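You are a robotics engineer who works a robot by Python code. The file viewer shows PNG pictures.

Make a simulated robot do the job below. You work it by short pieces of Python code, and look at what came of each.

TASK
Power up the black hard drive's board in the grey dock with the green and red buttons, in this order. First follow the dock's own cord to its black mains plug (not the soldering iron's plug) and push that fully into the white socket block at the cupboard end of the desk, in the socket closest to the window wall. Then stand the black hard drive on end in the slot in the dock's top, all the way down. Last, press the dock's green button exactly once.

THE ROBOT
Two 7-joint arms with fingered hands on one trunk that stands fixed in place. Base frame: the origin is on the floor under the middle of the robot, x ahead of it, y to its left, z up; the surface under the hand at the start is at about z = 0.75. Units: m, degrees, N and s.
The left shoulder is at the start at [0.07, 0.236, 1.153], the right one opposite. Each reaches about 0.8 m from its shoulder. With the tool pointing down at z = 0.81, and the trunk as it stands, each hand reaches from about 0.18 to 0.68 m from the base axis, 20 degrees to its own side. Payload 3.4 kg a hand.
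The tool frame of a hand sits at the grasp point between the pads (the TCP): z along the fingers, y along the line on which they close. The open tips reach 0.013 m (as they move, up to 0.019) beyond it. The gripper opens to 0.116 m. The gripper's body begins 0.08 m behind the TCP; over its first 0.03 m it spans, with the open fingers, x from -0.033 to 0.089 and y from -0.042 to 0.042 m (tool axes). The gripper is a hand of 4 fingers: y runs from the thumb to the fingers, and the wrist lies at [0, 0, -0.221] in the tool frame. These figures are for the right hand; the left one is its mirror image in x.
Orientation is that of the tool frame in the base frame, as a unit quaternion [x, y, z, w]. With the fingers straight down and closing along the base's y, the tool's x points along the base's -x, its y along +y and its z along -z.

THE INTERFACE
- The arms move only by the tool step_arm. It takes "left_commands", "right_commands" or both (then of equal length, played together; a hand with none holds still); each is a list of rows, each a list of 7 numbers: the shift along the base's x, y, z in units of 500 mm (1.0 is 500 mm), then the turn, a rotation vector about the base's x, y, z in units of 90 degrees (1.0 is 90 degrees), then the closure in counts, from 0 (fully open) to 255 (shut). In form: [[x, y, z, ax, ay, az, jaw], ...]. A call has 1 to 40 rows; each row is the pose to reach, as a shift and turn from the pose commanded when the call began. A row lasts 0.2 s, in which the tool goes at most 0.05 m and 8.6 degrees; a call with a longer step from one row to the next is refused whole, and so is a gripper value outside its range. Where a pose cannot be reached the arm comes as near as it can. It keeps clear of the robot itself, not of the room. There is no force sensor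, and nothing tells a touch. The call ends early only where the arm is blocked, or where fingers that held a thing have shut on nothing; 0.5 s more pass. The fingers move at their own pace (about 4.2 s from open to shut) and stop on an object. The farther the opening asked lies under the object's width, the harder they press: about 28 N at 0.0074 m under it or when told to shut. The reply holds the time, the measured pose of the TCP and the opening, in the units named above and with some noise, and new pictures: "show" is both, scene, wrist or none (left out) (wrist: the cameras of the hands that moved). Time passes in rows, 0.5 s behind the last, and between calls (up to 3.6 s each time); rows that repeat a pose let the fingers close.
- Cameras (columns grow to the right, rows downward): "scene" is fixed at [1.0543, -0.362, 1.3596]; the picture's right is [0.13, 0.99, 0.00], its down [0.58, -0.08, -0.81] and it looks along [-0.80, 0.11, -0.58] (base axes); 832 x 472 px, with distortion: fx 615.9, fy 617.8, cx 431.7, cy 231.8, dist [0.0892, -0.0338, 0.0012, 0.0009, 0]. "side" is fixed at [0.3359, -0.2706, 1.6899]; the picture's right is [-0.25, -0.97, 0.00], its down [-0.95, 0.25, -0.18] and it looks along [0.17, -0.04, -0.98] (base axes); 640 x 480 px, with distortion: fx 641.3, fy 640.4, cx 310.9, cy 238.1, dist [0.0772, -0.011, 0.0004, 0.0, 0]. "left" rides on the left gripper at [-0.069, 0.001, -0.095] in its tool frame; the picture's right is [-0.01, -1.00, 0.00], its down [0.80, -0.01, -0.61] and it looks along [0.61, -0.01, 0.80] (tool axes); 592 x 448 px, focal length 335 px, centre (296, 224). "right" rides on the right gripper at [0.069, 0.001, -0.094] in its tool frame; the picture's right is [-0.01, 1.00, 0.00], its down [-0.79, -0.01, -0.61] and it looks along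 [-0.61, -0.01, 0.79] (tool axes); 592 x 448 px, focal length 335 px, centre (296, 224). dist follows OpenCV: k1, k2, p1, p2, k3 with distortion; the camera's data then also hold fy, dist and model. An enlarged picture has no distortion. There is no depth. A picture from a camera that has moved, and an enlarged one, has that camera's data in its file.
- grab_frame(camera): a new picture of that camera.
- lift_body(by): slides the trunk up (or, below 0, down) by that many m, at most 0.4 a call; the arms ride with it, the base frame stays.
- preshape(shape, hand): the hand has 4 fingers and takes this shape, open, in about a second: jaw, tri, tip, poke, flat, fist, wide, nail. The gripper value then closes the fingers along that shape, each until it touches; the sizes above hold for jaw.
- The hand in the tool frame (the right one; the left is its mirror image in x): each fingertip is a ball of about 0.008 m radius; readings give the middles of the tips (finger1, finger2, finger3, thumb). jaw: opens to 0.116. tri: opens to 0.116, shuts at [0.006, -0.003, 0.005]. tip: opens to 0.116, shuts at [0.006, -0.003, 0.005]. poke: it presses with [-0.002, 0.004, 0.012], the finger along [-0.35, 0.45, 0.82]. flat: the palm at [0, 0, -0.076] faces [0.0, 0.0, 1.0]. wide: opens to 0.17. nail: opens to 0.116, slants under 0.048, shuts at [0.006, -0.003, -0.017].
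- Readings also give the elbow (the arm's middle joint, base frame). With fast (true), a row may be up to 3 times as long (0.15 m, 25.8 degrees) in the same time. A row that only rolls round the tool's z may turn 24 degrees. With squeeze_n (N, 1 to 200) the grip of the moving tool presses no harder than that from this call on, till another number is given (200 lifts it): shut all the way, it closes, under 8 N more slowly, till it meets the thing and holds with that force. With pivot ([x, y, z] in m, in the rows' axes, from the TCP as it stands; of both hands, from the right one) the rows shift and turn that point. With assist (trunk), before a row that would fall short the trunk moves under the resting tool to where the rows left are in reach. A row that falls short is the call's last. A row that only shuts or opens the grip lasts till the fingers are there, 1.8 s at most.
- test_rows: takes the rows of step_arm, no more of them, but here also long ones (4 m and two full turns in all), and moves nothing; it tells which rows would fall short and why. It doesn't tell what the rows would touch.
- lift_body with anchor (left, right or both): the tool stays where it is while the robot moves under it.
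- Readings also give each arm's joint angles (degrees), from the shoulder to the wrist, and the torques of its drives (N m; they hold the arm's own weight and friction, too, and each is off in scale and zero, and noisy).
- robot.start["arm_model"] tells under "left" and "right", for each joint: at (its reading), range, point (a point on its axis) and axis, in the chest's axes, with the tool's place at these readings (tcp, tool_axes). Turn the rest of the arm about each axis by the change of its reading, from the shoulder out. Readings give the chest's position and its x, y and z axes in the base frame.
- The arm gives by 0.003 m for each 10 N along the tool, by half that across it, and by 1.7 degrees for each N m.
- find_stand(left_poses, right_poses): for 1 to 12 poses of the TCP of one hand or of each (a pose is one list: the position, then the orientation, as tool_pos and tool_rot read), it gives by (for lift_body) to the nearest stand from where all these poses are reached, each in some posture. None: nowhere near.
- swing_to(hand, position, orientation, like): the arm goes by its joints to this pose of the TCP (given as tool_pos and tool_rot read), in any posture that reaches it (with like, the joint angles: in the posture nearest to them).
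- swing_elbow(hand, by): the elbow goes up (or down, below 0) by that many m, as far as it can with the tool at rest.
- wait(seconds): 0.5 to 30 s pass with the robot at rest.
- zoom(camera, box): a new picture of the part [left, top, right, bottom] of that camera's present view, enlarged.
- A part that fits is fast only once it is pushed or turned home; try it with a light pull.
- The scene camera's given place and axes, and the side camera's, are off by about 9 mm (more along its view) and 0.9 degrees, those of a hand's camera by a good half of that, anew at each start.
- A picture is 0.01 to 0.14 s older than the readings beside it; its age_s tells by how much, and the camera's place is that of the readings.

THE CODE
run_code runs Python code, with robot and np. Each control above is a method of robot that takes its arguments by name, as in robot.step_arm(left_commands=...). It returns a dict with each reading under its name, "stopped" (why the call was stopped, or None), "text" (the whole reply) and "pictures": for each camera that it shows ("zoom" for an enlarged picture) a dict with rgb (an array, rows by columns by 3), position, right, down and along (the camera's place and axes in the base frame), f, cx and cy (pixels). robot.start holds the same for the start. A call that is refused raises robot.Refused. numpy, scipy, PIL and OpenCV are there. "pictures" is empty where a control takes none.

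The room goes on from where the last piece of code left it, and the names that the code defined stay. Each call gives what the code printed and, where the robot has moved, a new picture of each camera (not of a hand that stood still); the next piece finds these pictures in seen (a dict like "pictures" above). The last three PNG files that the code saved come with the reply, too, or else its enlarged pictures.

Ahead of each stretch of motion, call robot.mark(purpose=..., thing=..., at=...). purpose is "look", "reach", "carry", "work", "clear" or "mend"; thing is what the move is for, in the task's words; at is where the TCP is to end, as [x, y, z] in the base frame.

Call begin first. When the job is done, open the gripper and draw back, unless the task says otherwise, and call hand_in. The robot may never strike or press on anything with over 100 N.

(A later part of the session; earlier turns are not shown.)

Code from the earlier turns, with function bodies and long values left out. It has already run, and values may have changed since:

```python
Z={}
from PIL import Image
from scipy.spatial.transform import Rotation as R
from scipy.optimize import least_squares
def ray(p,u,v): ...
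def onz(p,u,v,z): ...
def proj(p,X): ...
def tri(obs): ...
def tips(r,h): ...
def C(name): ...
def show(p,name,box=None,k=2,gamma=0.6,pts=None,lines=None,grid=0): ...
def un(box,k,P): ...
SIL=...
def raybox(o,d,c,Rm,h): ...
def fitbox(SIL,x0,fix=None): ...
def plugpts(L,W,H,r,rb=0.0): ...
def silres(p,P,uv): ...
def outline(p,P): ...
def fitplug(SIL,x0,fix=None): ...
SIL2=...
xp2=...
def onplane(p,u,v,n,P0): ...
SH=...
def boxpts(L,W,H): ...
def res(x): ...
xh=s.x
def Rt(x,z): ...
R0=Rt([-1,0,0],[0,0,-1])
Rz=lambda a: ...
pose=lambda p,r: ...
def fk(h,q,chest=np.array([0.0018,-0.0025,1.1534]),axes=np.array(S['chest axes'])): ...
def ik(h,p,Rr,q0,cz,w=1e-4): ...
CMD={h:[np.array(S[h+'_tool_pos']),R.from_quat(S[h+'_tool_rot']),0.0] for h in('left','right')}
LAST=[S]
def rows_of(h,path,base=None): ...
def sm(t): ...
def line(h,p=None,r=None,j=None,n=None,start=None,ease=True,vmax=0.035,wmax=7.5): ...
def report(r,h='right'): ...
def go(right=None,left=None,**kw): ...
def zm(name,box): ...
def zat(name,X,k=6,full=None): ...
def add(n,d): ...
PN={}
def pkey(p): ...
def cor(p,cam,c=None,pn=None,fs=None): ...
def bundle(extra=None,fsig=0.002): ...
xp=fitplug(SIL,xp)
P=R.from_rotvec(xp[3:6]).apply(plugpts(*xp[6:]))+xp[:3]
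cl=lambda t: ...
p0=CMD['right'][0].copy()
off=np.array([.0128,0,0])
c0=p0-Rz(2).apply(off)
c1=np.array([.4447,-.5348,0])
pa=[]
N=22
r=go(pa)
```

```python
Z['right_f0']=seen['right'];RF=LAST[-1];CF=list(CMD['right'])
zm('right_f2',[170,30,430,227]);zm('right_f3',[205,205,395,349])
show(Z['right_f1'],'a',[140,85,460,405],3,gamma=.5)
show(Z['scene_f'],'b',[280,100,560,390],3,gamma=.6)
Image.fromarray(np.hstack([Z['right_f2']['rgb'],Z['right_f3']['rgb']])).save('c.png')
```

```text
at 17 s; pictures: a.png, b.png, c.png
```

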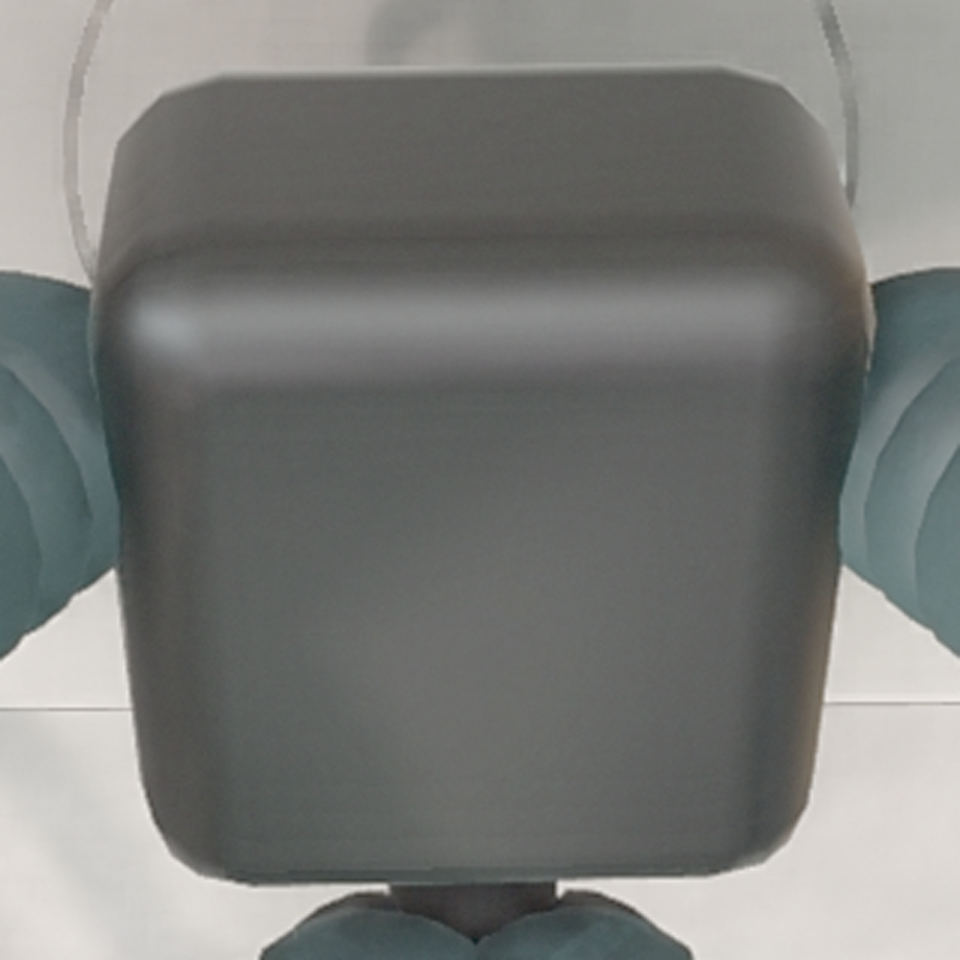

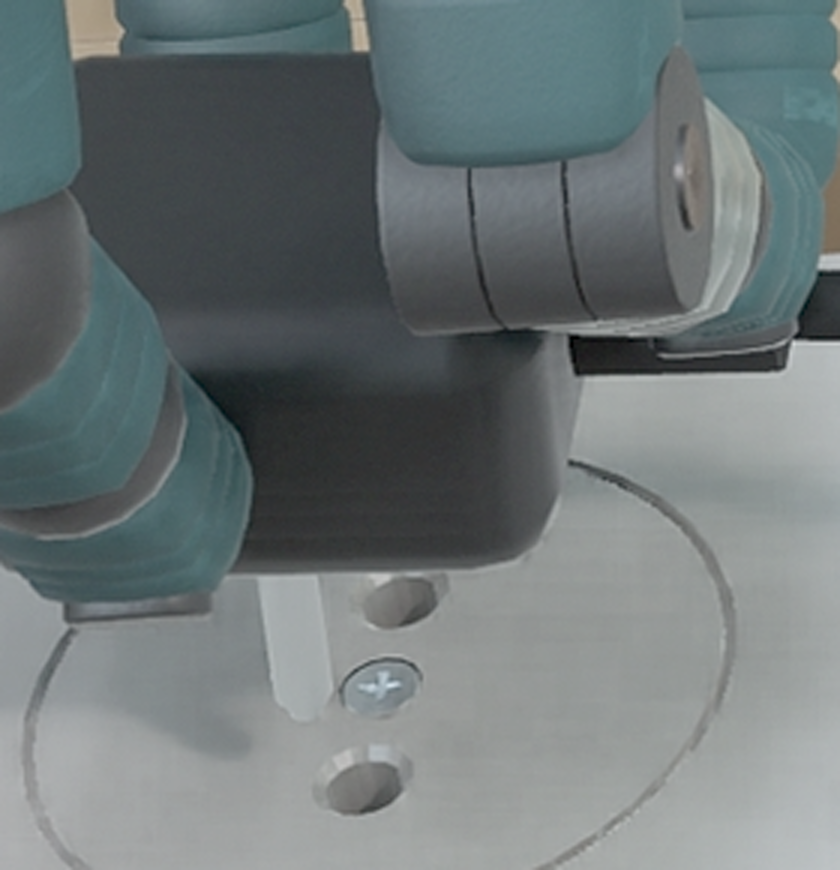

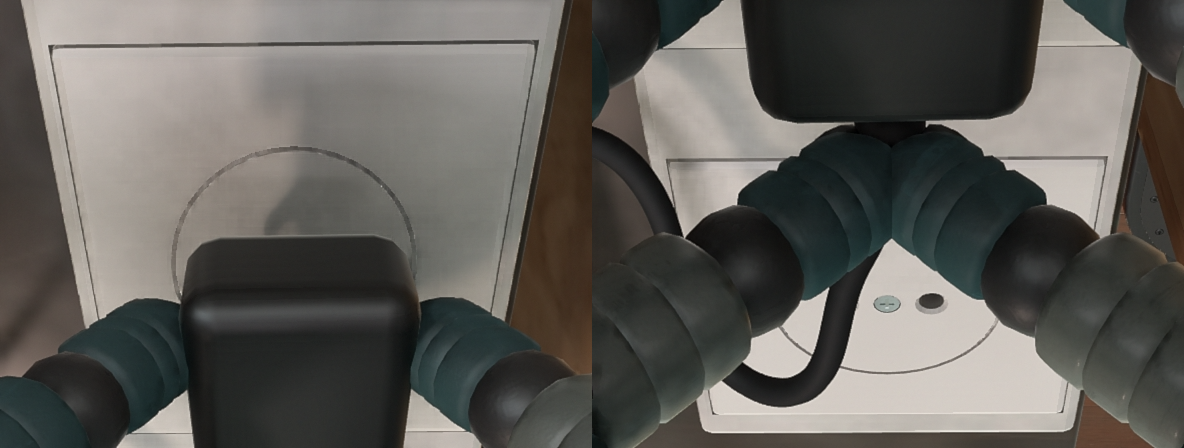

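```python
add('right_f2',{'pl_pm':(48,45),'pl_mm':(539,40)})
add('right_f3',{'h2A':(340,303),'p2_pm':(74,158),'p2_mm':(515,156.5),'p2_mp':(469,413)})
add('right_c3',{'p2_pm':(17,327),'p2_pp':(461,342)})
add('right_b1',{'p2_mm':(258,86),'p2_mp':(488,86),'p2_pm':(276,257),'p2_pp':(478,256)})
add('scene_sock',{'p2_mm':(741,57),'p2_pm':(715,325)});add('side_plug',{'p2_pm':(210,372)})
add('right_d1',{'holeB':(251,42),'pl_pp':(523,271),'pl_pm':(30,253)});add('right_e2',{'pl_pp':(541.5,248),'pl_pm':(26,231)})
add('scene_f',{'holeB':un([280,100],3,[(363,780)])[0],'screw':un([280,100],3,[(382,687)])[0]})
import inspect
cst=list(bundle.__code__.co_consts)
for i,c in enumerate(cst):
    if hasattr(c,'co_name') and c.co_name=='res':
        cst[i]=c.replace(co_consts=tuple(0.0008 if (isinstance(k,float) and k==0.0005) else k for k in c.co_consts))
bundle.__code__=bundle.__code__.replace(co_consts=tuple(cst))
PT,SD=bundle()
for k in ('holeA','holeB','sl_pp','sl_mm','green','s3','s6'): print(k,PT[k],SD[k])
for k in PN: print(np.array(k),PN[k][:3]*1000,np.degrees(PN[k][3:]))
SF={'right_f1':un([140,85],3,[(220,74),(470,69),(720,65),(780,84),(825,130),(848,200),(867,265),(836,590),(822,700),(808,795),(795,832),(765,862),(715,876),(620,879),(330,884),(250,885),(210,879),(170,855),(146,805),(131,700),(118,590),(97,265),(106,205),(118,143),(160,95)]),
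'scene_f':un([280,100],3,[(100,57),(230,54),(360,52),(250,573),(350,571),(470,568),(520,556),(548,525),(565,470),(578,390)])}
pin_uv=un([280,100],3,[(304,714)])[0];pin_mid=un([280,100],3,[(289,585),(299,680)])
def pins(x,H): return R.from_rotvec(x[3:6]).apply([[0,.0095,-H/2-.019],[0,-.0095,-H/2-.019]])+x[:3]
cs={n:C(n) for n in list(SIL)+list(SF)}
def res(x):
    M=plugpts(*x[12:]);P=R.from_rotvec(x[3:6]).apply(M)+x[:3];Q=R.from_rotvec(x[9:12]).apply(M)+x[6:9]
    return np.concatenate([silres(cs[n],P,SIL[n]) for n in SIL]+[silres(cs[n],Q,SF[n]) for n in SF])
s=least_squares(res,np.r_[xp[:6],.4447,-.5348,.827,0,0,np.pi/2,xp[6:]],x_scale=([.001]*3+[.02]*3)*2+[.001]*5,loss='soft_l1')
xf=s.x[6:12];DIM=s.x[12:];print('rms',np.sqrt(np.mean(s.fun**2)),DIM)
print(s.x[:3],R.from_rotvec(s.x[3:6]).as_euler('ZYX',degrees=True));print(xf[:3],R.from_rotvec(xf[3:6]).as_euler('ZYX',degrees=True))
pp=pins(xf,DIM[2]);print(pp,proj(C('scene_f'),pp),pin_uv)
print('pin by ray',onplane(C('scene_f'),*pin_uv,[1,0,0],pp[1]),[onplane(C('scene_f'),*q,[1,0,0],pp[1]) for q in pin_mid])
```

```text
cost 43.75421075325906 396 big [(np.int64(0), np.float64(2.2)), (np.int64(16), np.float64(-2.4))]
scene [ 0.0129 -0.0023  0.0013] [-0.2386  0.1318 -0.3239] 0.0005
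side [-0.0019 -0.0055 -0.0012] [-0.211  -0.0519 -0.2289] 0.0003
right [-0.0003 -0.0052 -0.0119] [-0.4346  0.0119 -0.1431] 0.0004
left [-0.0038 -0.0004  0.0024] [-0.0004 -0.1927  0.0324] 0.0002
holeA [ 0.4349 -0.535   0.7899] [0.0005 0.0004 0.0006]
holeB [ 0.4539 -0.5351  0.7898] [0.0005 0.0004 0.0006]
sl_pp [ 0.626  -0.3818  0.7919] [0.0005 0.0004 0.0006]
sl_mm [ 0.554  -0.3929  0.7919] [0.0004 0.0004 0.0006]
green [ 0.6222 -0.3376  0.794 ] [0.0005 0.0004 0.0006]
s3 [ 0.541  -0.1046  0.7594] [0.0007 0.0005 0.0007]
s6 [ 0.5263 -0.194   0.7594] [0.0006 0.0004 0.0007]
[ 0.2191 -0.4123  1.1867] [-0.5743  0.1509  0.3447] [-0.1192 -0.0516 -0.0435]
[ 0.2199 -0.4138  1.0867] [ 0.6486  0.1563 -0.4302] [ 0.0036  0.0814 -0.0199]
[ 0.4354 -0.4983  0.9695] [-0.0697  0.0072  0.19  ] [0.0199 0.0025 0.0289]
[ 0.5969 -0.0116  0.9927] [-0.0104 -0.1111 -0.0729] [0.0121 0.0346 0.0033]
[ 0.5978 -0.012   1.0922] [-0.1838  0.0895  0.1349] [-0.0122 -0.0825  0.0046]
[ 0.4434 -0.5923  0.9269] [-0.7826  0.3041 -0.1307] [-0.0695 -0.122   0.0381]
[ 0.4506 -0.5017  0.9116] [-1.5182 -0.0124 -0.0522] [ 0.0141 -0.0572 -0.062 ]
[ 0.458  -0.5054  0.88  ] [ 0.4068 -0.2158 -0.6688] [ 0.0238 -0.0013  0.0334]
rms 0.5828257972625467 [0.0397 0.0357 0.0225 0.0054 0.0044]
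[ 0.514  -0.5014  0.7793] [ 2.0784 -0.9393 -0.2626]
[ 0.4438 -0.5352  0.8263] [89.3179  4.5827 -1.5846]
[[ 0.4351 -0.5375  0.7959]
 [ 0.4541 -0.5377  0.7964]] [[396.3258 279.6461]
 [382.6871 339.584 ]] (381.0, 337.66666666666663)
pin by ray [ 0.4541 -0.5379  0.797 ] [array([ 0.4541, -0.5366,  0.8095]), array([ 0.4541, -0.5377,  0.8004])]
at 17 s; pictures: none, as the robot has not moved
```

```python
Rf=R.from_euler('ZYX',[89.32,5.0,-1.3],degrees=True);dR=Rz(89.65)*Rf.inv()
pm=np.array([.4446,-.5377,.7965]);tg=np.array([.4444,-.53505,.7910])
pT=tg+dR.apply(CMD['right'][0]-pm);rT=dR*CMD['right'][1];print(pT)
r=go(line('right',pT,rT,n=4))
Z['right_g0']=None
zm('scene_g',[155,270,294,349]);zm('right_g2',[160,15,440,227])
show(Z['scene_g'],'b',[280,100,560,390],3,gamma=.6)
```

```text
[ 0.4453 -0.5226  0.8287]
t 18.2 stopped None
right pos [ 0.4452 -0.523   0.8287] err mm [-0.1 -0.4 -0. ] rot err [ 0.02 -0.13 -0.12] w 0.0282
 q [69.3, 79.5, -65.5, 78.2, -89.5, 94.4, -1.8] tau [7.86, 3.59, 5.86, 0.4, 0.17, 0.16, -0.04] chest [0.0039, -0.0014, 1.0518]
 tips [[0.0193, 0.0231, 0.0043], [-0.0187, 0.0053, -0.002], [-0.0192, -0.0048, -0.0012], [0.0195, -0.0219, 0.0032]]
at 18 s; pictures: scene, right, side, b.png
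```

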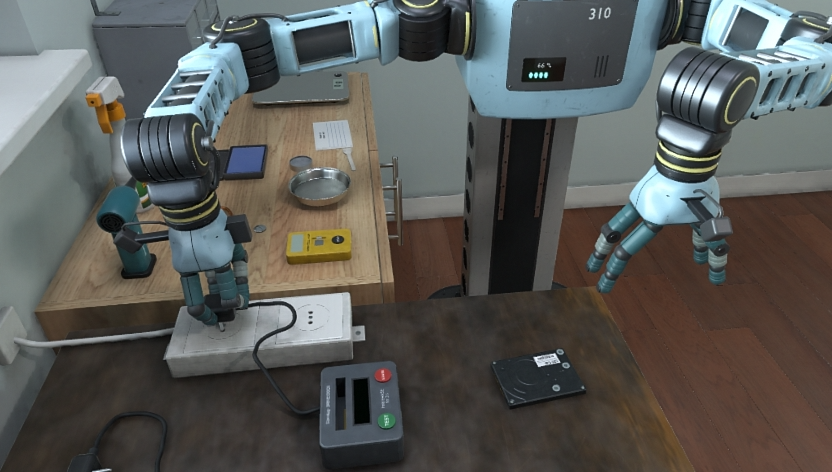

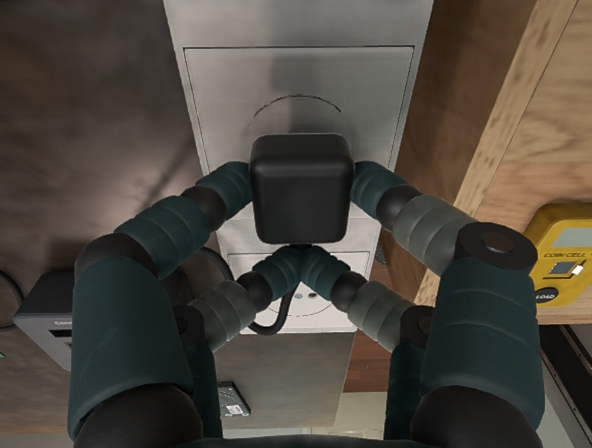

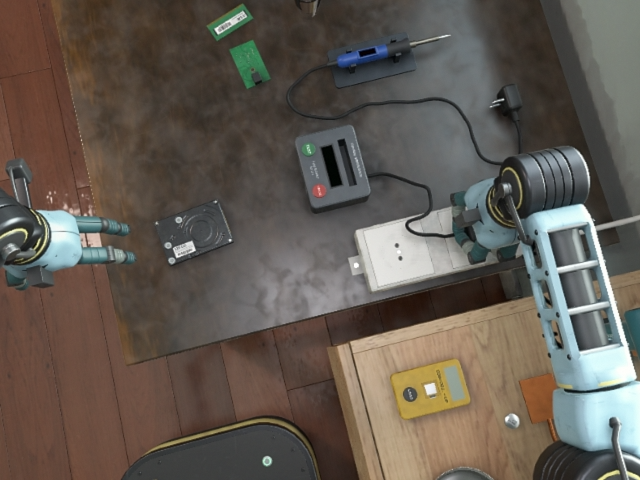

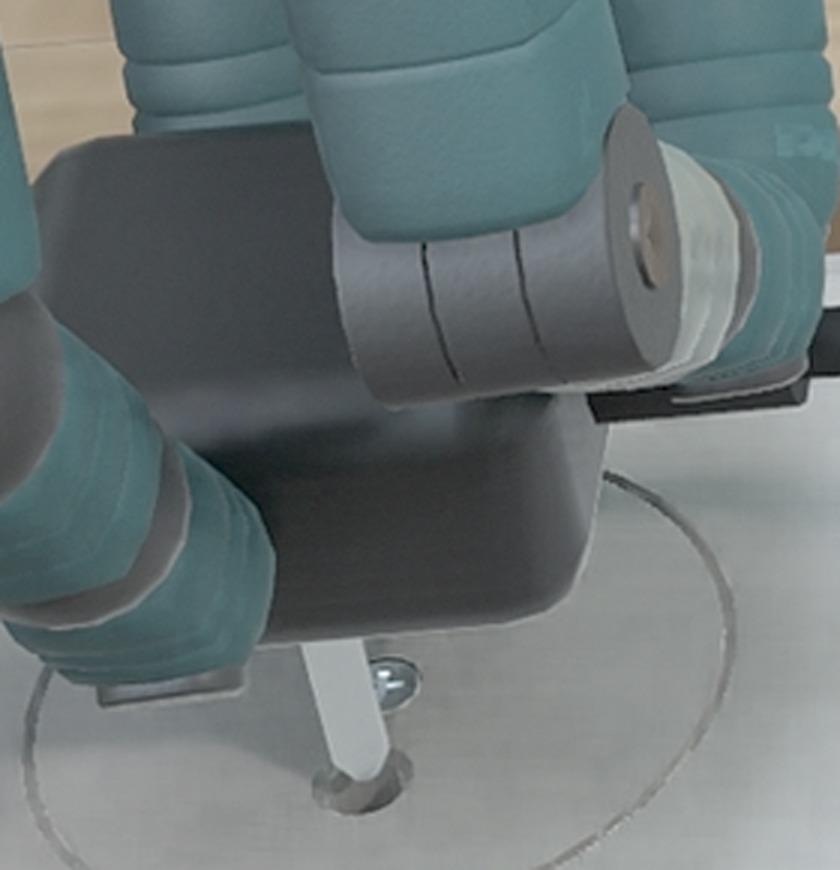

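```python
robot.mark(purpose='work',thing="push the dock's plug into the socket closest to the window wall",at=[.4453,-.5226,.806])
TAU0=np.array(LAST[-1]['right_joint torques'])
def wrench(r,tau0,h='right',pt=None):
    q=np.array(r[h+'_joint angles'],float);J=np.zeros((3,7));p0=fk(h,q)[0]
    for i in range(7):
        d=q.copy();d[i]+=.1;J[:,i]=(fk(h,d)[0]-p0)/np.radians(.1)
    w=1/np.array([.4,.4,.25,.25,.07,.07,.05])
    return np.linalg.lstsq(J.T*w[:,None],(np.array(r[h+'_joint torques'])-tau0)*w,rcond=None)[0]
r=go(line('right',CMD['right'][0]-[0,0,.0215],n=10));print('force',wrench(r,TAU0))
zm('scene_h',[155,270,294,349]);zm('right_h2',[160,60,440,272])
show(Z['scene_h'],'b',[280,100,560,390],3,gamma=.6)
```

```text
t 20.3 stopped None
right pos [ 0.4445 -0.5213  0.816 ] err mm [-0.8  1.3  8.8] rot err [-0.14 -0.46  0.03] w 0.0283
 q [67.5, 79.3, -66.1, 77.8, -89.5, 91.9, -2.2] tau [1.59, 2.85, 0.91, -0.46, -0.43, -0.09, -0.03] chest [0.0012, -0.0009, 1.0527]
 tips [[0.0193, 0.0231, 0.0043], [-0.0187, 0.0053, -0.002], [-0.0192, -0.0048, -0.0012], [0.0195, -0.0219, 0.0032]]
force [  0.648   -1.5421 -16.1576]
at 20 s; pictures: scene, right, side, b.png
```

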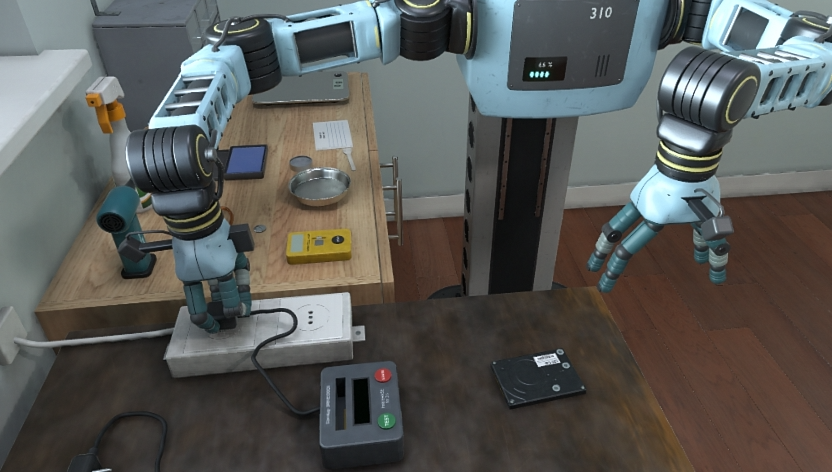

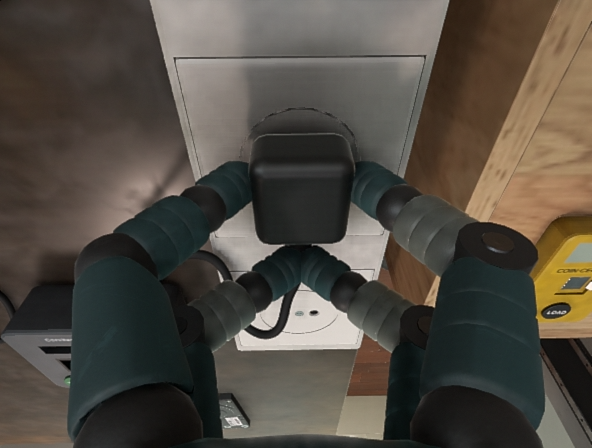

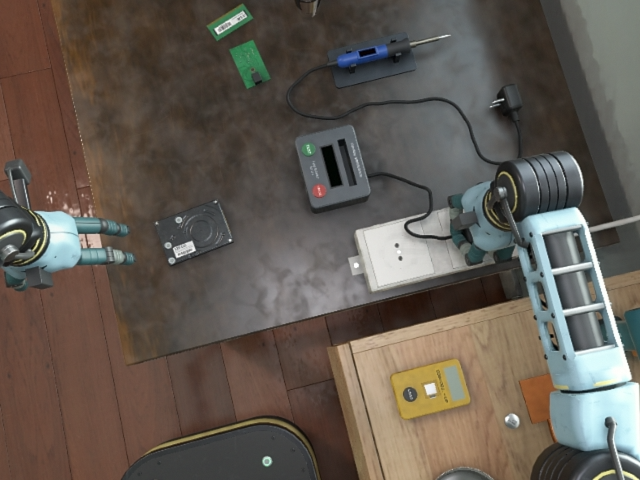

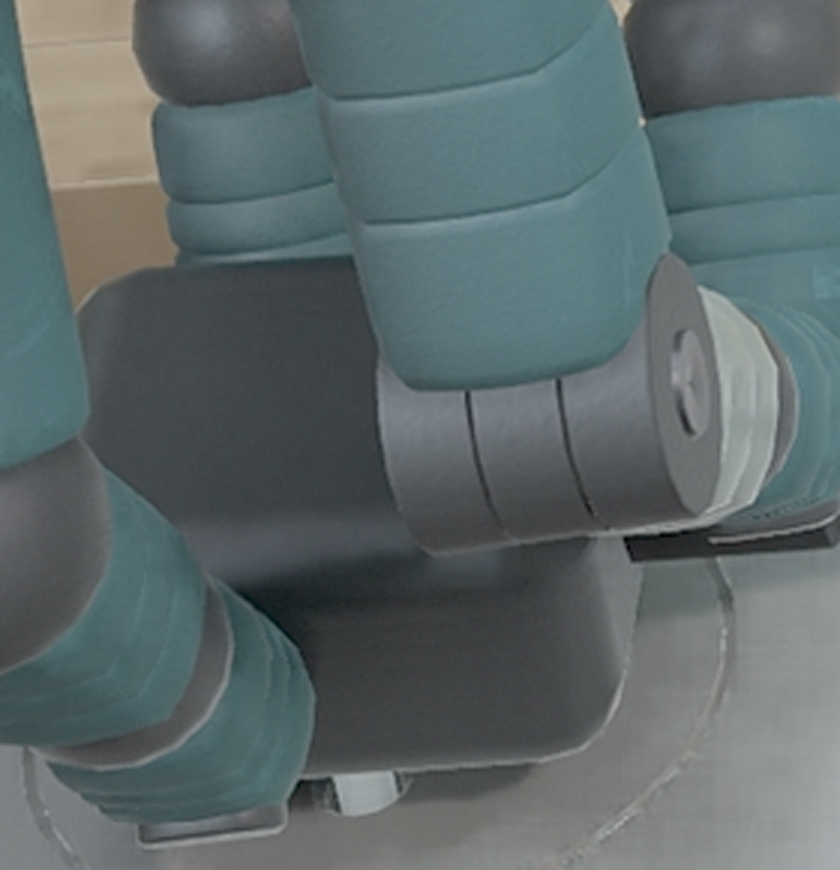

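```python
r=go(line('right',CMD['right'][0]-[0,0,.012],n=6));print('force',wrench(r,TAU0))
zm('scene_i',[155,270,294,349]);zm('right_i2',[160,60,440,272])
show(Z['scene_i'],'b',[280,130,560,420],3,gamma=.6)
```

```text
t 21.7 stopped None
right pos [ 0.4458 -0.5221  0.8092] err mm [ 0.5  0.5 14. ] rot err [-0.22 -0.54 -0.06] w 0.0284
 q [66.8, 79.0, -66.3, 77.3, -89.6, 90.9, -2.5] tau [-3.69, -0.06, -3.64, 0.0, -0.03, 0.0, -0.01] chest [0.0008, 0.0009, 1.0515]
 tips [[0.0193, 0.0231, 0.0043], [-0.0187, 0.0053, -0.002], [-0.0192, -0.0048, -0.0012], [0.0195, -0.0219, 0.0032]]
force [  0.144    1.4489 -30.1602]
at 22 s; pictures: scene, right, side, b.png
```

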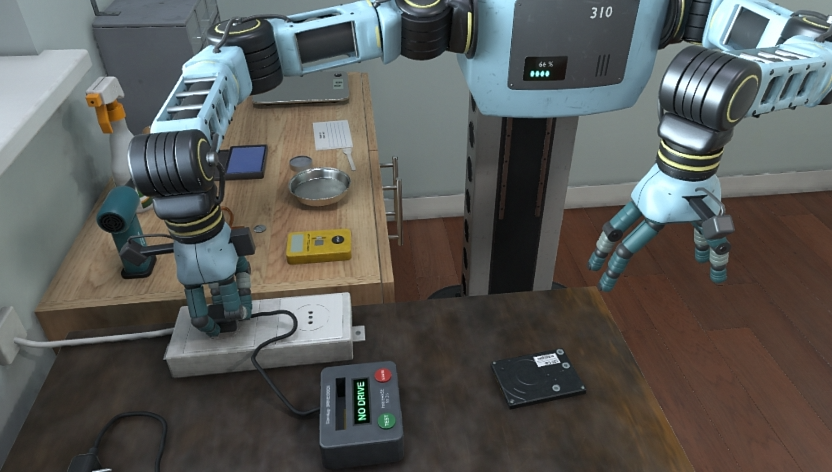

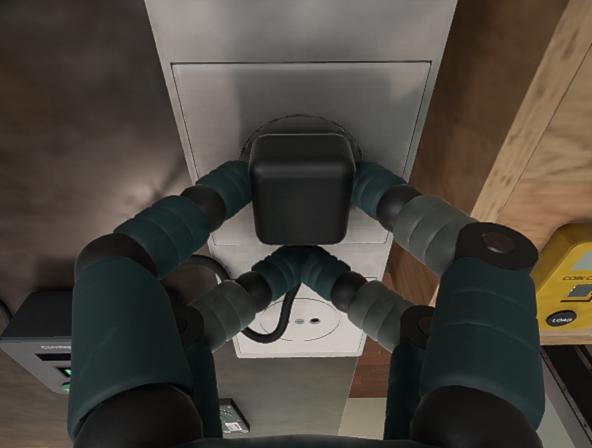

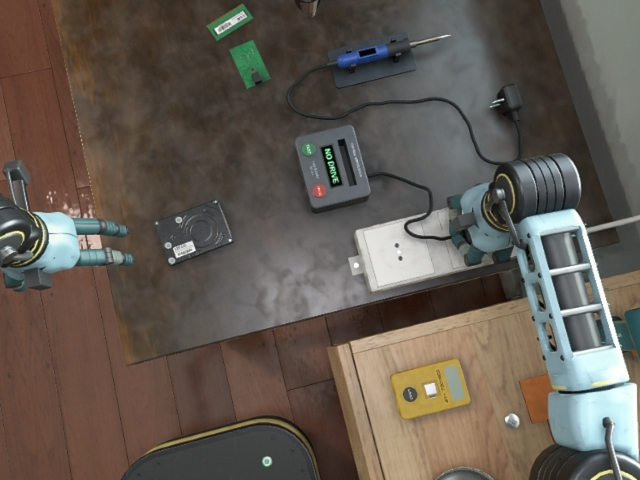

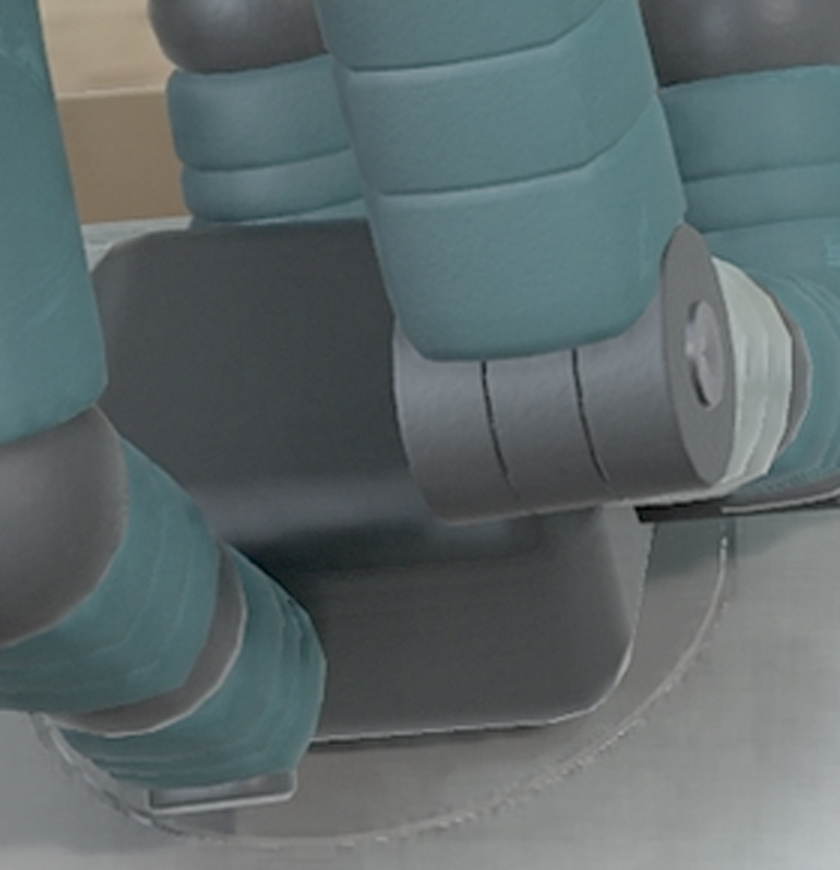

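```python
SG={'scene_g':un([280,100],3,[(110,137),(200,130),(300,122),(270,644),(400,635),(500,626),(555,607),(580,570),(603,450),(60,152)])}
SI={'scene_i':un([280,130],3,[(170,232),(260,226),(355,219),(325,738),(430,730),(540,723),(595,710),(625,665),(650,540),(115,245)])}
def fitz(SS,x0):
    def res(x):
        Q=R.from_euler('ZYX',[89.65,x[2],0],degrees=True).apply(plugpts(*DIM))+[.4444,x[0],x[1]]
        return np.concatenate([silres(C(n),Q,SS[n]) for n in SS])
    s=least_squares(res,x0,x_scale=[.001,.001,1]);return s.x,np.abs(s.fun).max()
print(fitz(SG,[-.535,.82,0]),fitz(SI,[-.535,.8,0]),DIM[2]/2)
```

```text
(array([-0.5349,  0.8202, -0.1085]), np.float64(0.3903160344576122)) (array([-0.5348,  0.8022,  1.0011]), np.float64(0.422633829916208)) 0.011250333913148895
at 22 s; pictures: none, as the robot has not moved
```

```python
r=go(line('right',CMD['right'][0]-[0,0,.005],n=4));print('force',wrench(r,TAU0))
zm('scene_j',[155,270,294,349])
show(Z['scene_j'],'b',[280,130,560,420],3,gamma=.6)
```

```text
t 22.8 stopped None
right pos [ 0.4457 -0.5221  0.8087] err mm [ 0.4  0.5 18.5] rot err [-0.23 -0.71  0.02] w 0.0286
 q [66.6, 78.9, -66.3, 76.9, -89.6, 90.6, -2.7] tau [-7.73, -1.44, -6.98, 0.39, 0.34, 0.02, 0.02] chest [-0.0018, 0.0025, 1.0523]
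 tips [[0.019, 0.0218, 0.0043], [-0.0187, 0.0053, -0.0015], [-0.0192, -0.0048, -0.0012], [0.0195, -0.0219, 0.0032]]
force [ -0.1293   3.769  -40.3465]
at 23 s; pictures: scene, side, b.png
```

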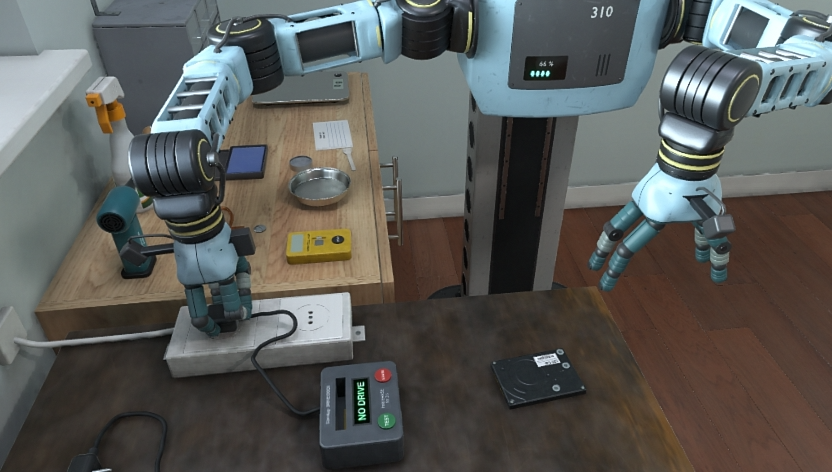

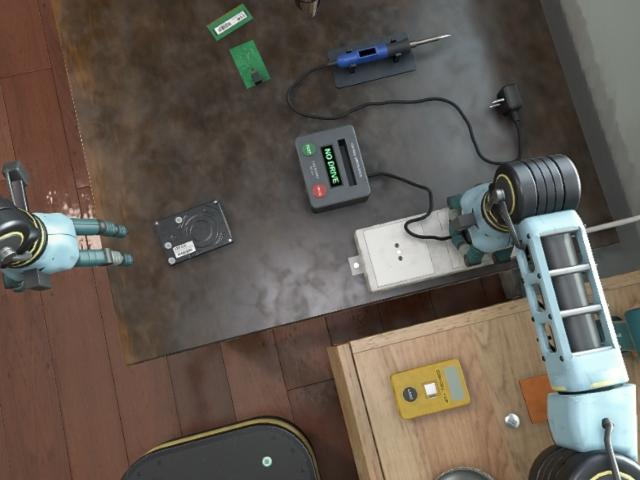

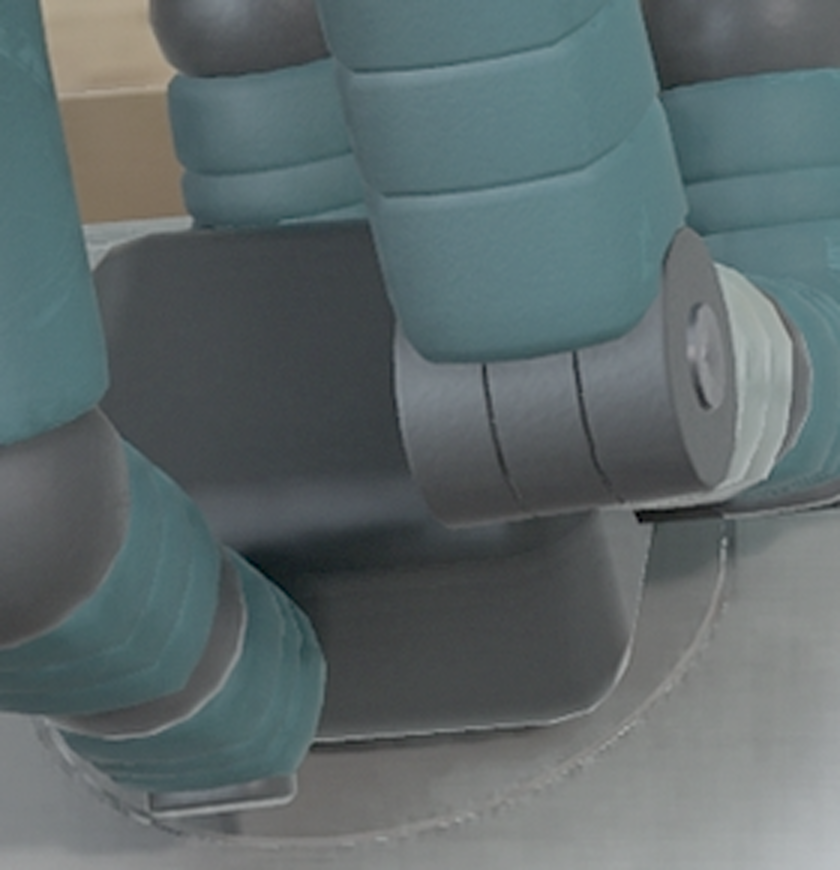

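```python
zm('side_p2b',[455,60,561,140]);zm('scene_p2b',[40,393,179,472])
tipU=tri([(C('side_plug2'),*un([190,120],3,[(121,398)])[0]),(C('scene_plug2'),*un([150,300],3,[(827,459)])[0]),(C('right_plug2'),*un([240,140],4,[(438,513)])[0])])
basU=tri([(C('side_plug2'),*un([190,120],3,[(318,354)])[0]),(C('scene_plug2'),*un([150,300],3,[(519,490)])[0]),(C('right_plug2'),*un([240,140],4,[(203,517)])[0])])
print(tipU,basU,np.linalg.norm(tipU[0]-basU[0]))
for rb in (0.0,0.002,0.004):
    cs={n:C(n) for n in SIL2}
    def res(x):
        Q=R.from_rotvec(x[3:6]).apply(plugpts(.0397,.0357,x[6],.0054,rb))+x[:3]
        return np.concatenate([silres(cs[n],Q,SIL2[n]) for n in SIL2])
    s=least_squares(res,np.r_[xp2,.022],x_scale=[.001]*3+[.02]*3+[.001],loss='soft_l1');R2=R.from_rotvec(s.x[3:6])
    print(rb,s.x[:3],'H',s.x[6],'rms',np.sqrt(np.mean(s.fun**2)),R2.inv().apply([tipU[0]-s.x[:3],basU[0]-s.x[:3]]).ravel())
```

```text
(array([ 0.6291, -0.6219,  0.7776]), array([0.0003, 0.0001, 0.0002])) (array([ 0.629 , -0.639 ,  0.7778]), array([0.    , 0.    , 0.0001])) 0.017063932109859632
0.0 [ 0.629  -0.6521  0.7679] H 0.02056922376649552 rms 1.212343473254758 [ 0.0001 -0.0087 -0.0304  0.0002 -0.0094 -0.0134]
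0.002 [ 0.629  -0.6516  0.7679] H 0.021960271802040698 rms 1.0455608311336457 [ 0.0001 -0.0095 -0.0297  0.0002 -0.0098 -0.0127]
0.004 [ 0.629  -0.6511  0.7679] H 0.023025485965997818 rms 0.6666265841955159 [ 0.0002 -0.0097 -0.0292  0.0002 -0.0099 -0.0121]
at 23 s; pictures: 087_zoom.png, 088_zoom.png
```

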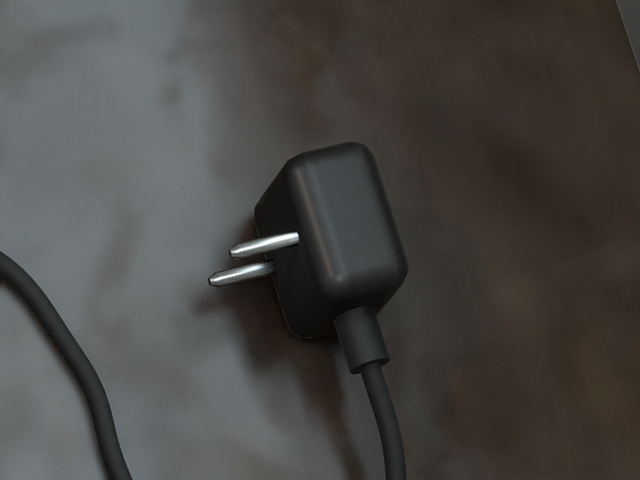

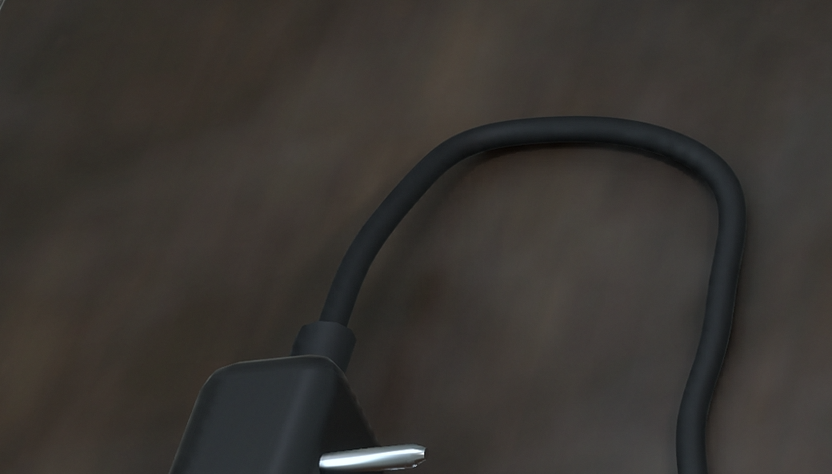

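```python
robot.mark(purpose='work',thing="check the dock's plug with a light pull",at=[.4453,-.5224,.812])
r=go(line('right',[.4453,-.5224,.8122],n=6));print('force',wrench(r,TAU0))
zm('scene_k',[155,270,294,349])
show(Z['scene_k'],'b',[280,130,560,420],3,gamma=.6)
```

```text
t 24.2 stopped None
right pos [ 0.4449 -0.5219  0.8113] err mm [-0.4  0.5 -0.9] rot err [0.18 0.02 0.04] w 0.0283
 q [67.0, 79.4, -65.8, 78.1, -89.4, 91.9, -2.0] tau [8.79, 5.27, 7.26, 0.57, 0.08, -0.18, 0.0] chest [0.0028, -0.0026, 1.052]
 tips [[0.0186, 0.0238, 0.004], [-0.0188, 0.0048, -0.001], [-0.0192, -0.0048, -0.0012], [0.0195, -0.0219, 0.0032]]
force [ 1.329  -0.9461  3.3256]
at 24 s; pictures: scene, left, side, b.png
```

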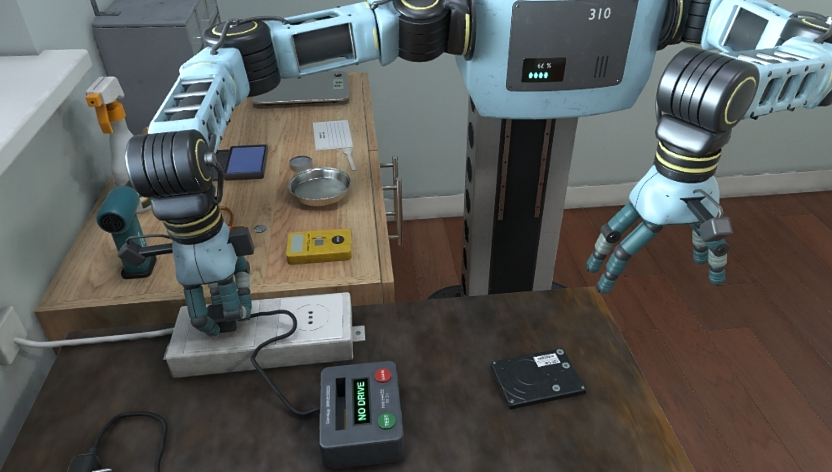

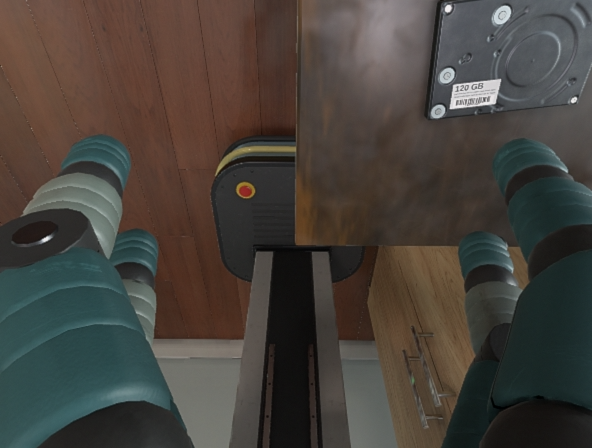

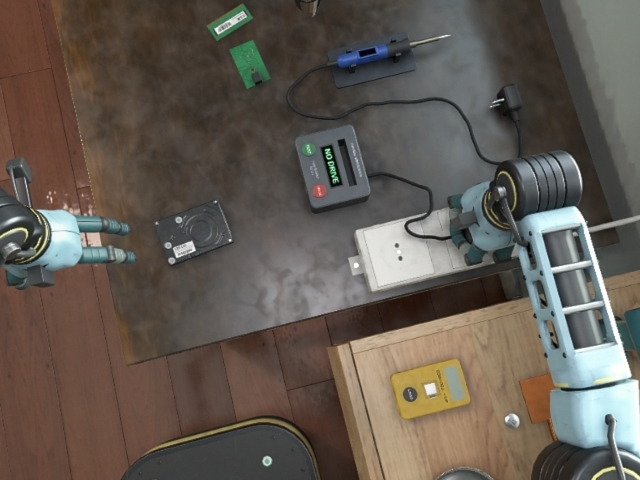

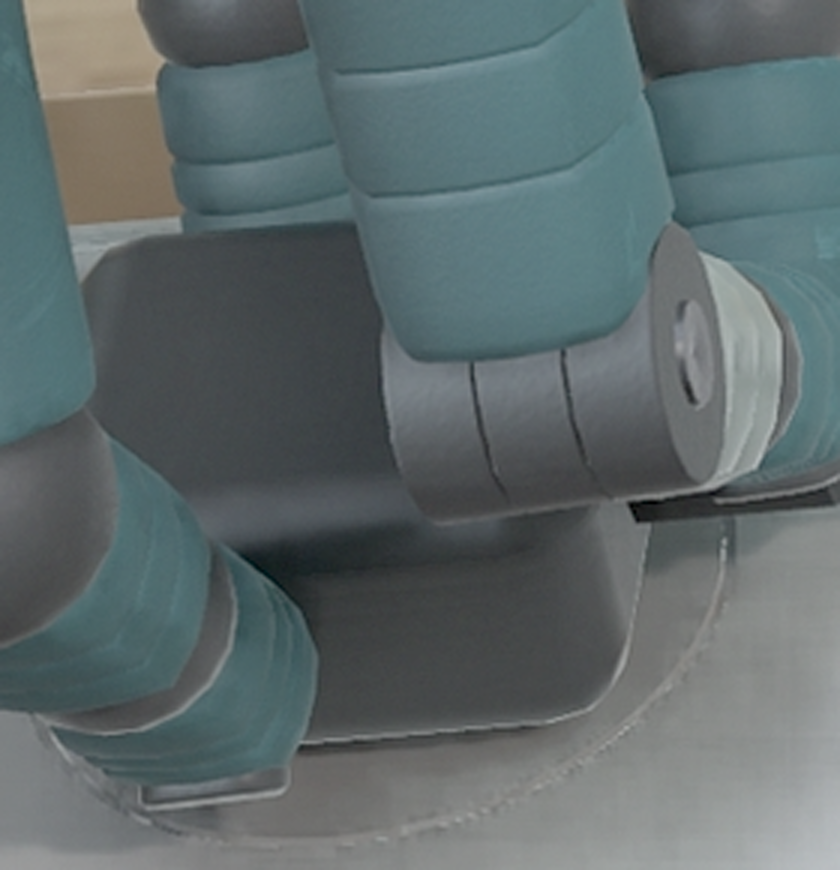

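```python
cs={n:C(n) for n in SH}
def res(x):
    P=R.from_euler('z',x[3]).apply(boxpts(*x[4:]))+x[:3]
    return np.concatenate([silres(cs[n],P,SH[n]) for n in SH])
xh=least_squares(res,xh,x_scale=.001).x;print(xh[:3],np.degrees(xh[3]),xh[4:])
print(np.degrees(np.arctan2(*(PT['s5']-PT['s1'])[[1,0]])),np.degrees(np.arctan2(*(PT['s5']-PT['s6'])[[1,0]])))
SLOT=np.mean([PT[k] for k in('sl_pp','sl_pm','sl_mm','sl_mp')],0);dv=PT['sl_pp']+PT['sl_pm']-PT['sl_mm']-PT['sl_mp']+PT['di_pp']+PT['di_pm']-PT['di_mm']-PT['di_mp'];print(SLOT,np.degrees(np.arctan2(dv[1],dv[0])))
Rh=Rz(-83.1)*R0;Rs=Rz(-.3)*Rt([0,0,1],[0,-1,0])
pH=np.r_[xh[:2],.763]+Rh.apply([.022,0,0]);print(pH)
rv=(Rs*Rh.inv()).as_rotvec()
if R.from_rotvec(rv/2).apply([0,0,-1])[0]<0: rv=rv/np.linalg.norm(rv)*(np.linalg.norm(rv)-2*np.pi)
print(np.degrees(rv))
path=[[[.45,-.50,.87],Rz(105)*R0,90],[[.5,-.33,.87],Rz(190)*R0,90],[pH+[0,0,.05],Rh,90],[pH,Rh,90],[pH+[0,0,.07],Rh,90]]
pU=np.array([.59,-.379,.878])
for t in np.linspace(0,1,9)[1:]:
    path.append([(pH+[0,0,.07])*(1-t)+pU*t+[0,0,.04*np.sin(np.pi*t)],R.from_rotvec(rv*t)*Rh,90])
path+=[[pU-[0,0,.02],Rs,90],[pU-[0,0,.048],Rs,90],[pU-[0,0,.06],Rs,90]]
tt=robot.test_rows(right_commands=rows_of('right',path));print(len(path),tt['text']);print(tt.keys())
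```

```text
[ 0.5521 -0.1447  0.7548] -82.89689679686184 [0.0993 0.0702 0.0074]
-83.39195204293102 6.977871373226654
[ 0.59   -0.3873  0.7919] -0.24609991866035938
[ 0.5495 -0.1229  0.763 ]
[   7.5413 -130.79   -130.7487]
16 right hand would fall short: row 3, 4, 5, 6 (row 3: joint 3, 7 at its end (1 is at the shoulder); short by 0.028 m and 35.0 degrees; another posture of the arm reaches the last pose; with assist the robot looks for a place from which the rows are in reach)
right fingertips at the last pose, as now bent (base frame): [[0.567, -0.383, 0.837], [0.585, -0.378, 0.799], [0.595, -0.378, 0.799], [0.612, -0.382, 0.837]]
dict_keys(['stopped', 'text', 'right hand would fall short', 'right fingertips at the last pose, as now bent (base frame)', 'pictures'])
at 24 s; pictures: scene, side
```

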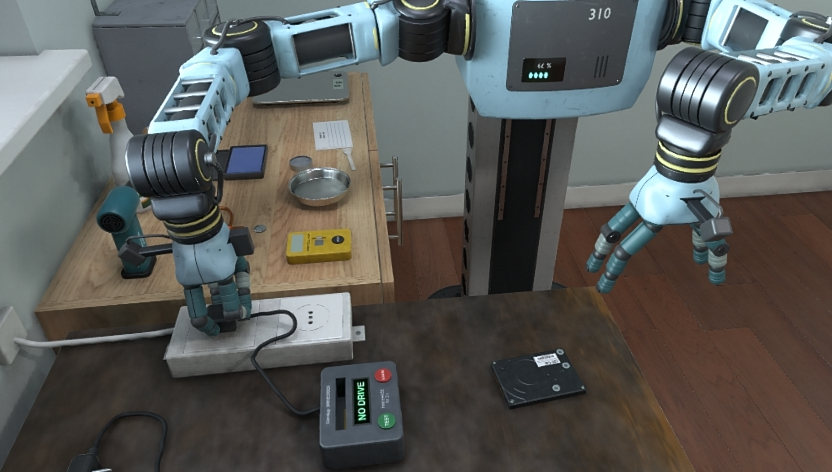

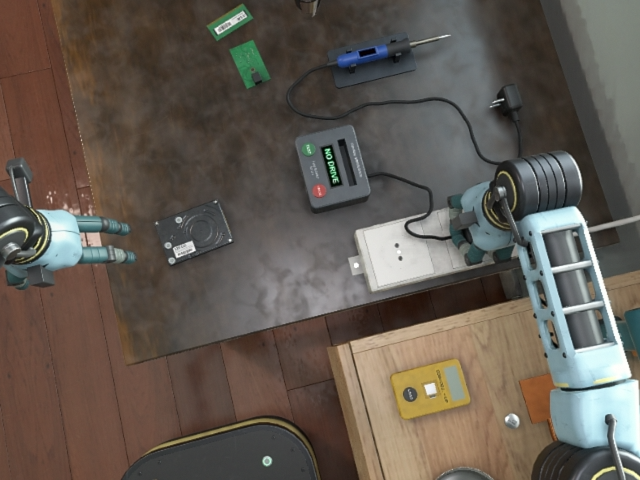

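```python
def rows_of(h,path,base=None):
    p0,r0,_=base or CMD[h];out=[];prev=np.zeros(3)
    for p,r,j in path:
        v=(r*r0.inv()).as_rotvec();n=np.linalg.norm(v)
        if n>1e-6:
            v2=v/n*(n-2*np.pi)
            if np.linalg.norm(v2-prev)<np.linalg.norm(v-prev): v=v2
        prev=v;out.append([float(x) for x in list((np.array(p)-p0)/0.5)+list(np.degrees(v)/90)+[j]])
    return out
pL=np.array([.49,.15,.90]);lp=[[pL,CMD['left'][1],0]]*len(path)
tt=robot.test_rows(right_commands=rows_of('right',path),left_commands=rows_of('left',lp));print(tt['text'])
q=np.array(LAST[-1]['right_joint angles'])
for p,r_,j in path:
    q,e,ea,pts=ik('right',np.array(p),r_,q,1.052);print(q.round(0),round(e,4),round(ea,1),pts[3].round(3),pts[5].round(3))
```

```text
every row is in reach
left fingertips at the last pose, as now bent (base frame): [[0.507, 0.217, 0.896], [0.469, 0.217, 0.896], [0.469, 0.085, 0.896], [0.507, 0.085, 0.896]]
right fingertips at the last pose, as now bent (base frame): [[0.567, -0.383, 0.837], [0.585, -0.378, 0.799], [0.595, -0.378, 0.799], [0.612, -0.382, 0.837]]
[ 72.  78. -62.  85. -94. 100. -10.] 0.0 0.0 [ 0.149 -0.5    1.041] [ 0.45  -0.5    1.092]
[ 78.  59. -68.  92. -96. 102. -69.] 0.0 0.0 [ 0.231 -0.459  1.029] [ 0.5   -0.33   1.092]
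[  80.   25.  -78.   75. -101.   95. -139.] 0.0 0.0 [ 0.326 -0.329  1.013] [ 0.549 -0.123  1.035]
[  76.   25.  -80.   73. -104.   90. -140.] 0.0 0.0 [ 0.322 -0.326  0.992] [ 0.549 -0.123  0.985]
[  80.   25.  -74.   75. -102.   99. -139.] 0.0 0.0 [ 0.326 -0.327  1.014] [ 0.549 -0.123  1.055]
[  79.   37.  -74.   95. -112.   92. -116.] 0.0 0.0 [ 0.301 -0.381  1.017] [ 0.492 -0.15   1.067]
[  80.   45.  -77.  109. -126.   89.  -93.] 0.0 0.0 [ 0.279 -0.412  1.022] [ 0.444 -0.159  1.06 ]
[  88.   49.  -91.  116. -140.   89.  -66.] 0.0 0.0 [ 0.27  -0.424  1.045] [ 0.414 -0.156  1.036]
[  91.   47. -100.  116. -153.   97.  -43.] 0.0 0.0 [ 0.278 -0.416  1.05 ] [ 0.407 -0.145  1.001]
[  97.   39. -114.  109. -157.  106.  -18.] 0.0 0.0 [ 0.298 -0.389  1.067] [ 0.425 -0.133  0.96 ]
[ 101.   27. -127.   95. -148.  112.    8.] 0.0 0.0 [ 0.321 -0.343  1.083] [ 0.466 -0.127  0.922]
[  99.   16. -136.   75. -134.  113.   27.] 0.0 0.0 [ 0.337 -0.294  1.073] [ 0.524 -0.134  0.893]
[  89.    8. -138.   45. -128.  112.   35.] 0.0 0.0 [ 0.342 -0.255  1.025] [ 0.591 -0.158  0.878]
[  85.    6. -138.   40. -128.  111.   35.] 0.0 0.0 [ 0.34  -0.246  1.007] [ 0.591 -0.158  0.858]
[  78.    3. -137.   29. -130.  107.   34.] 0.0 0.0 [ 0.334 -0.23   0.976] [ 0.591 -0.158  0.83 ]
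[  74.   -0. -137.   22. -131.  105.   32.] 0.0 0.0 [ 0.327 -0.217  0.958] [ 0.591 -0.158  0.818]
at 24 s; pictures: scene, side
```

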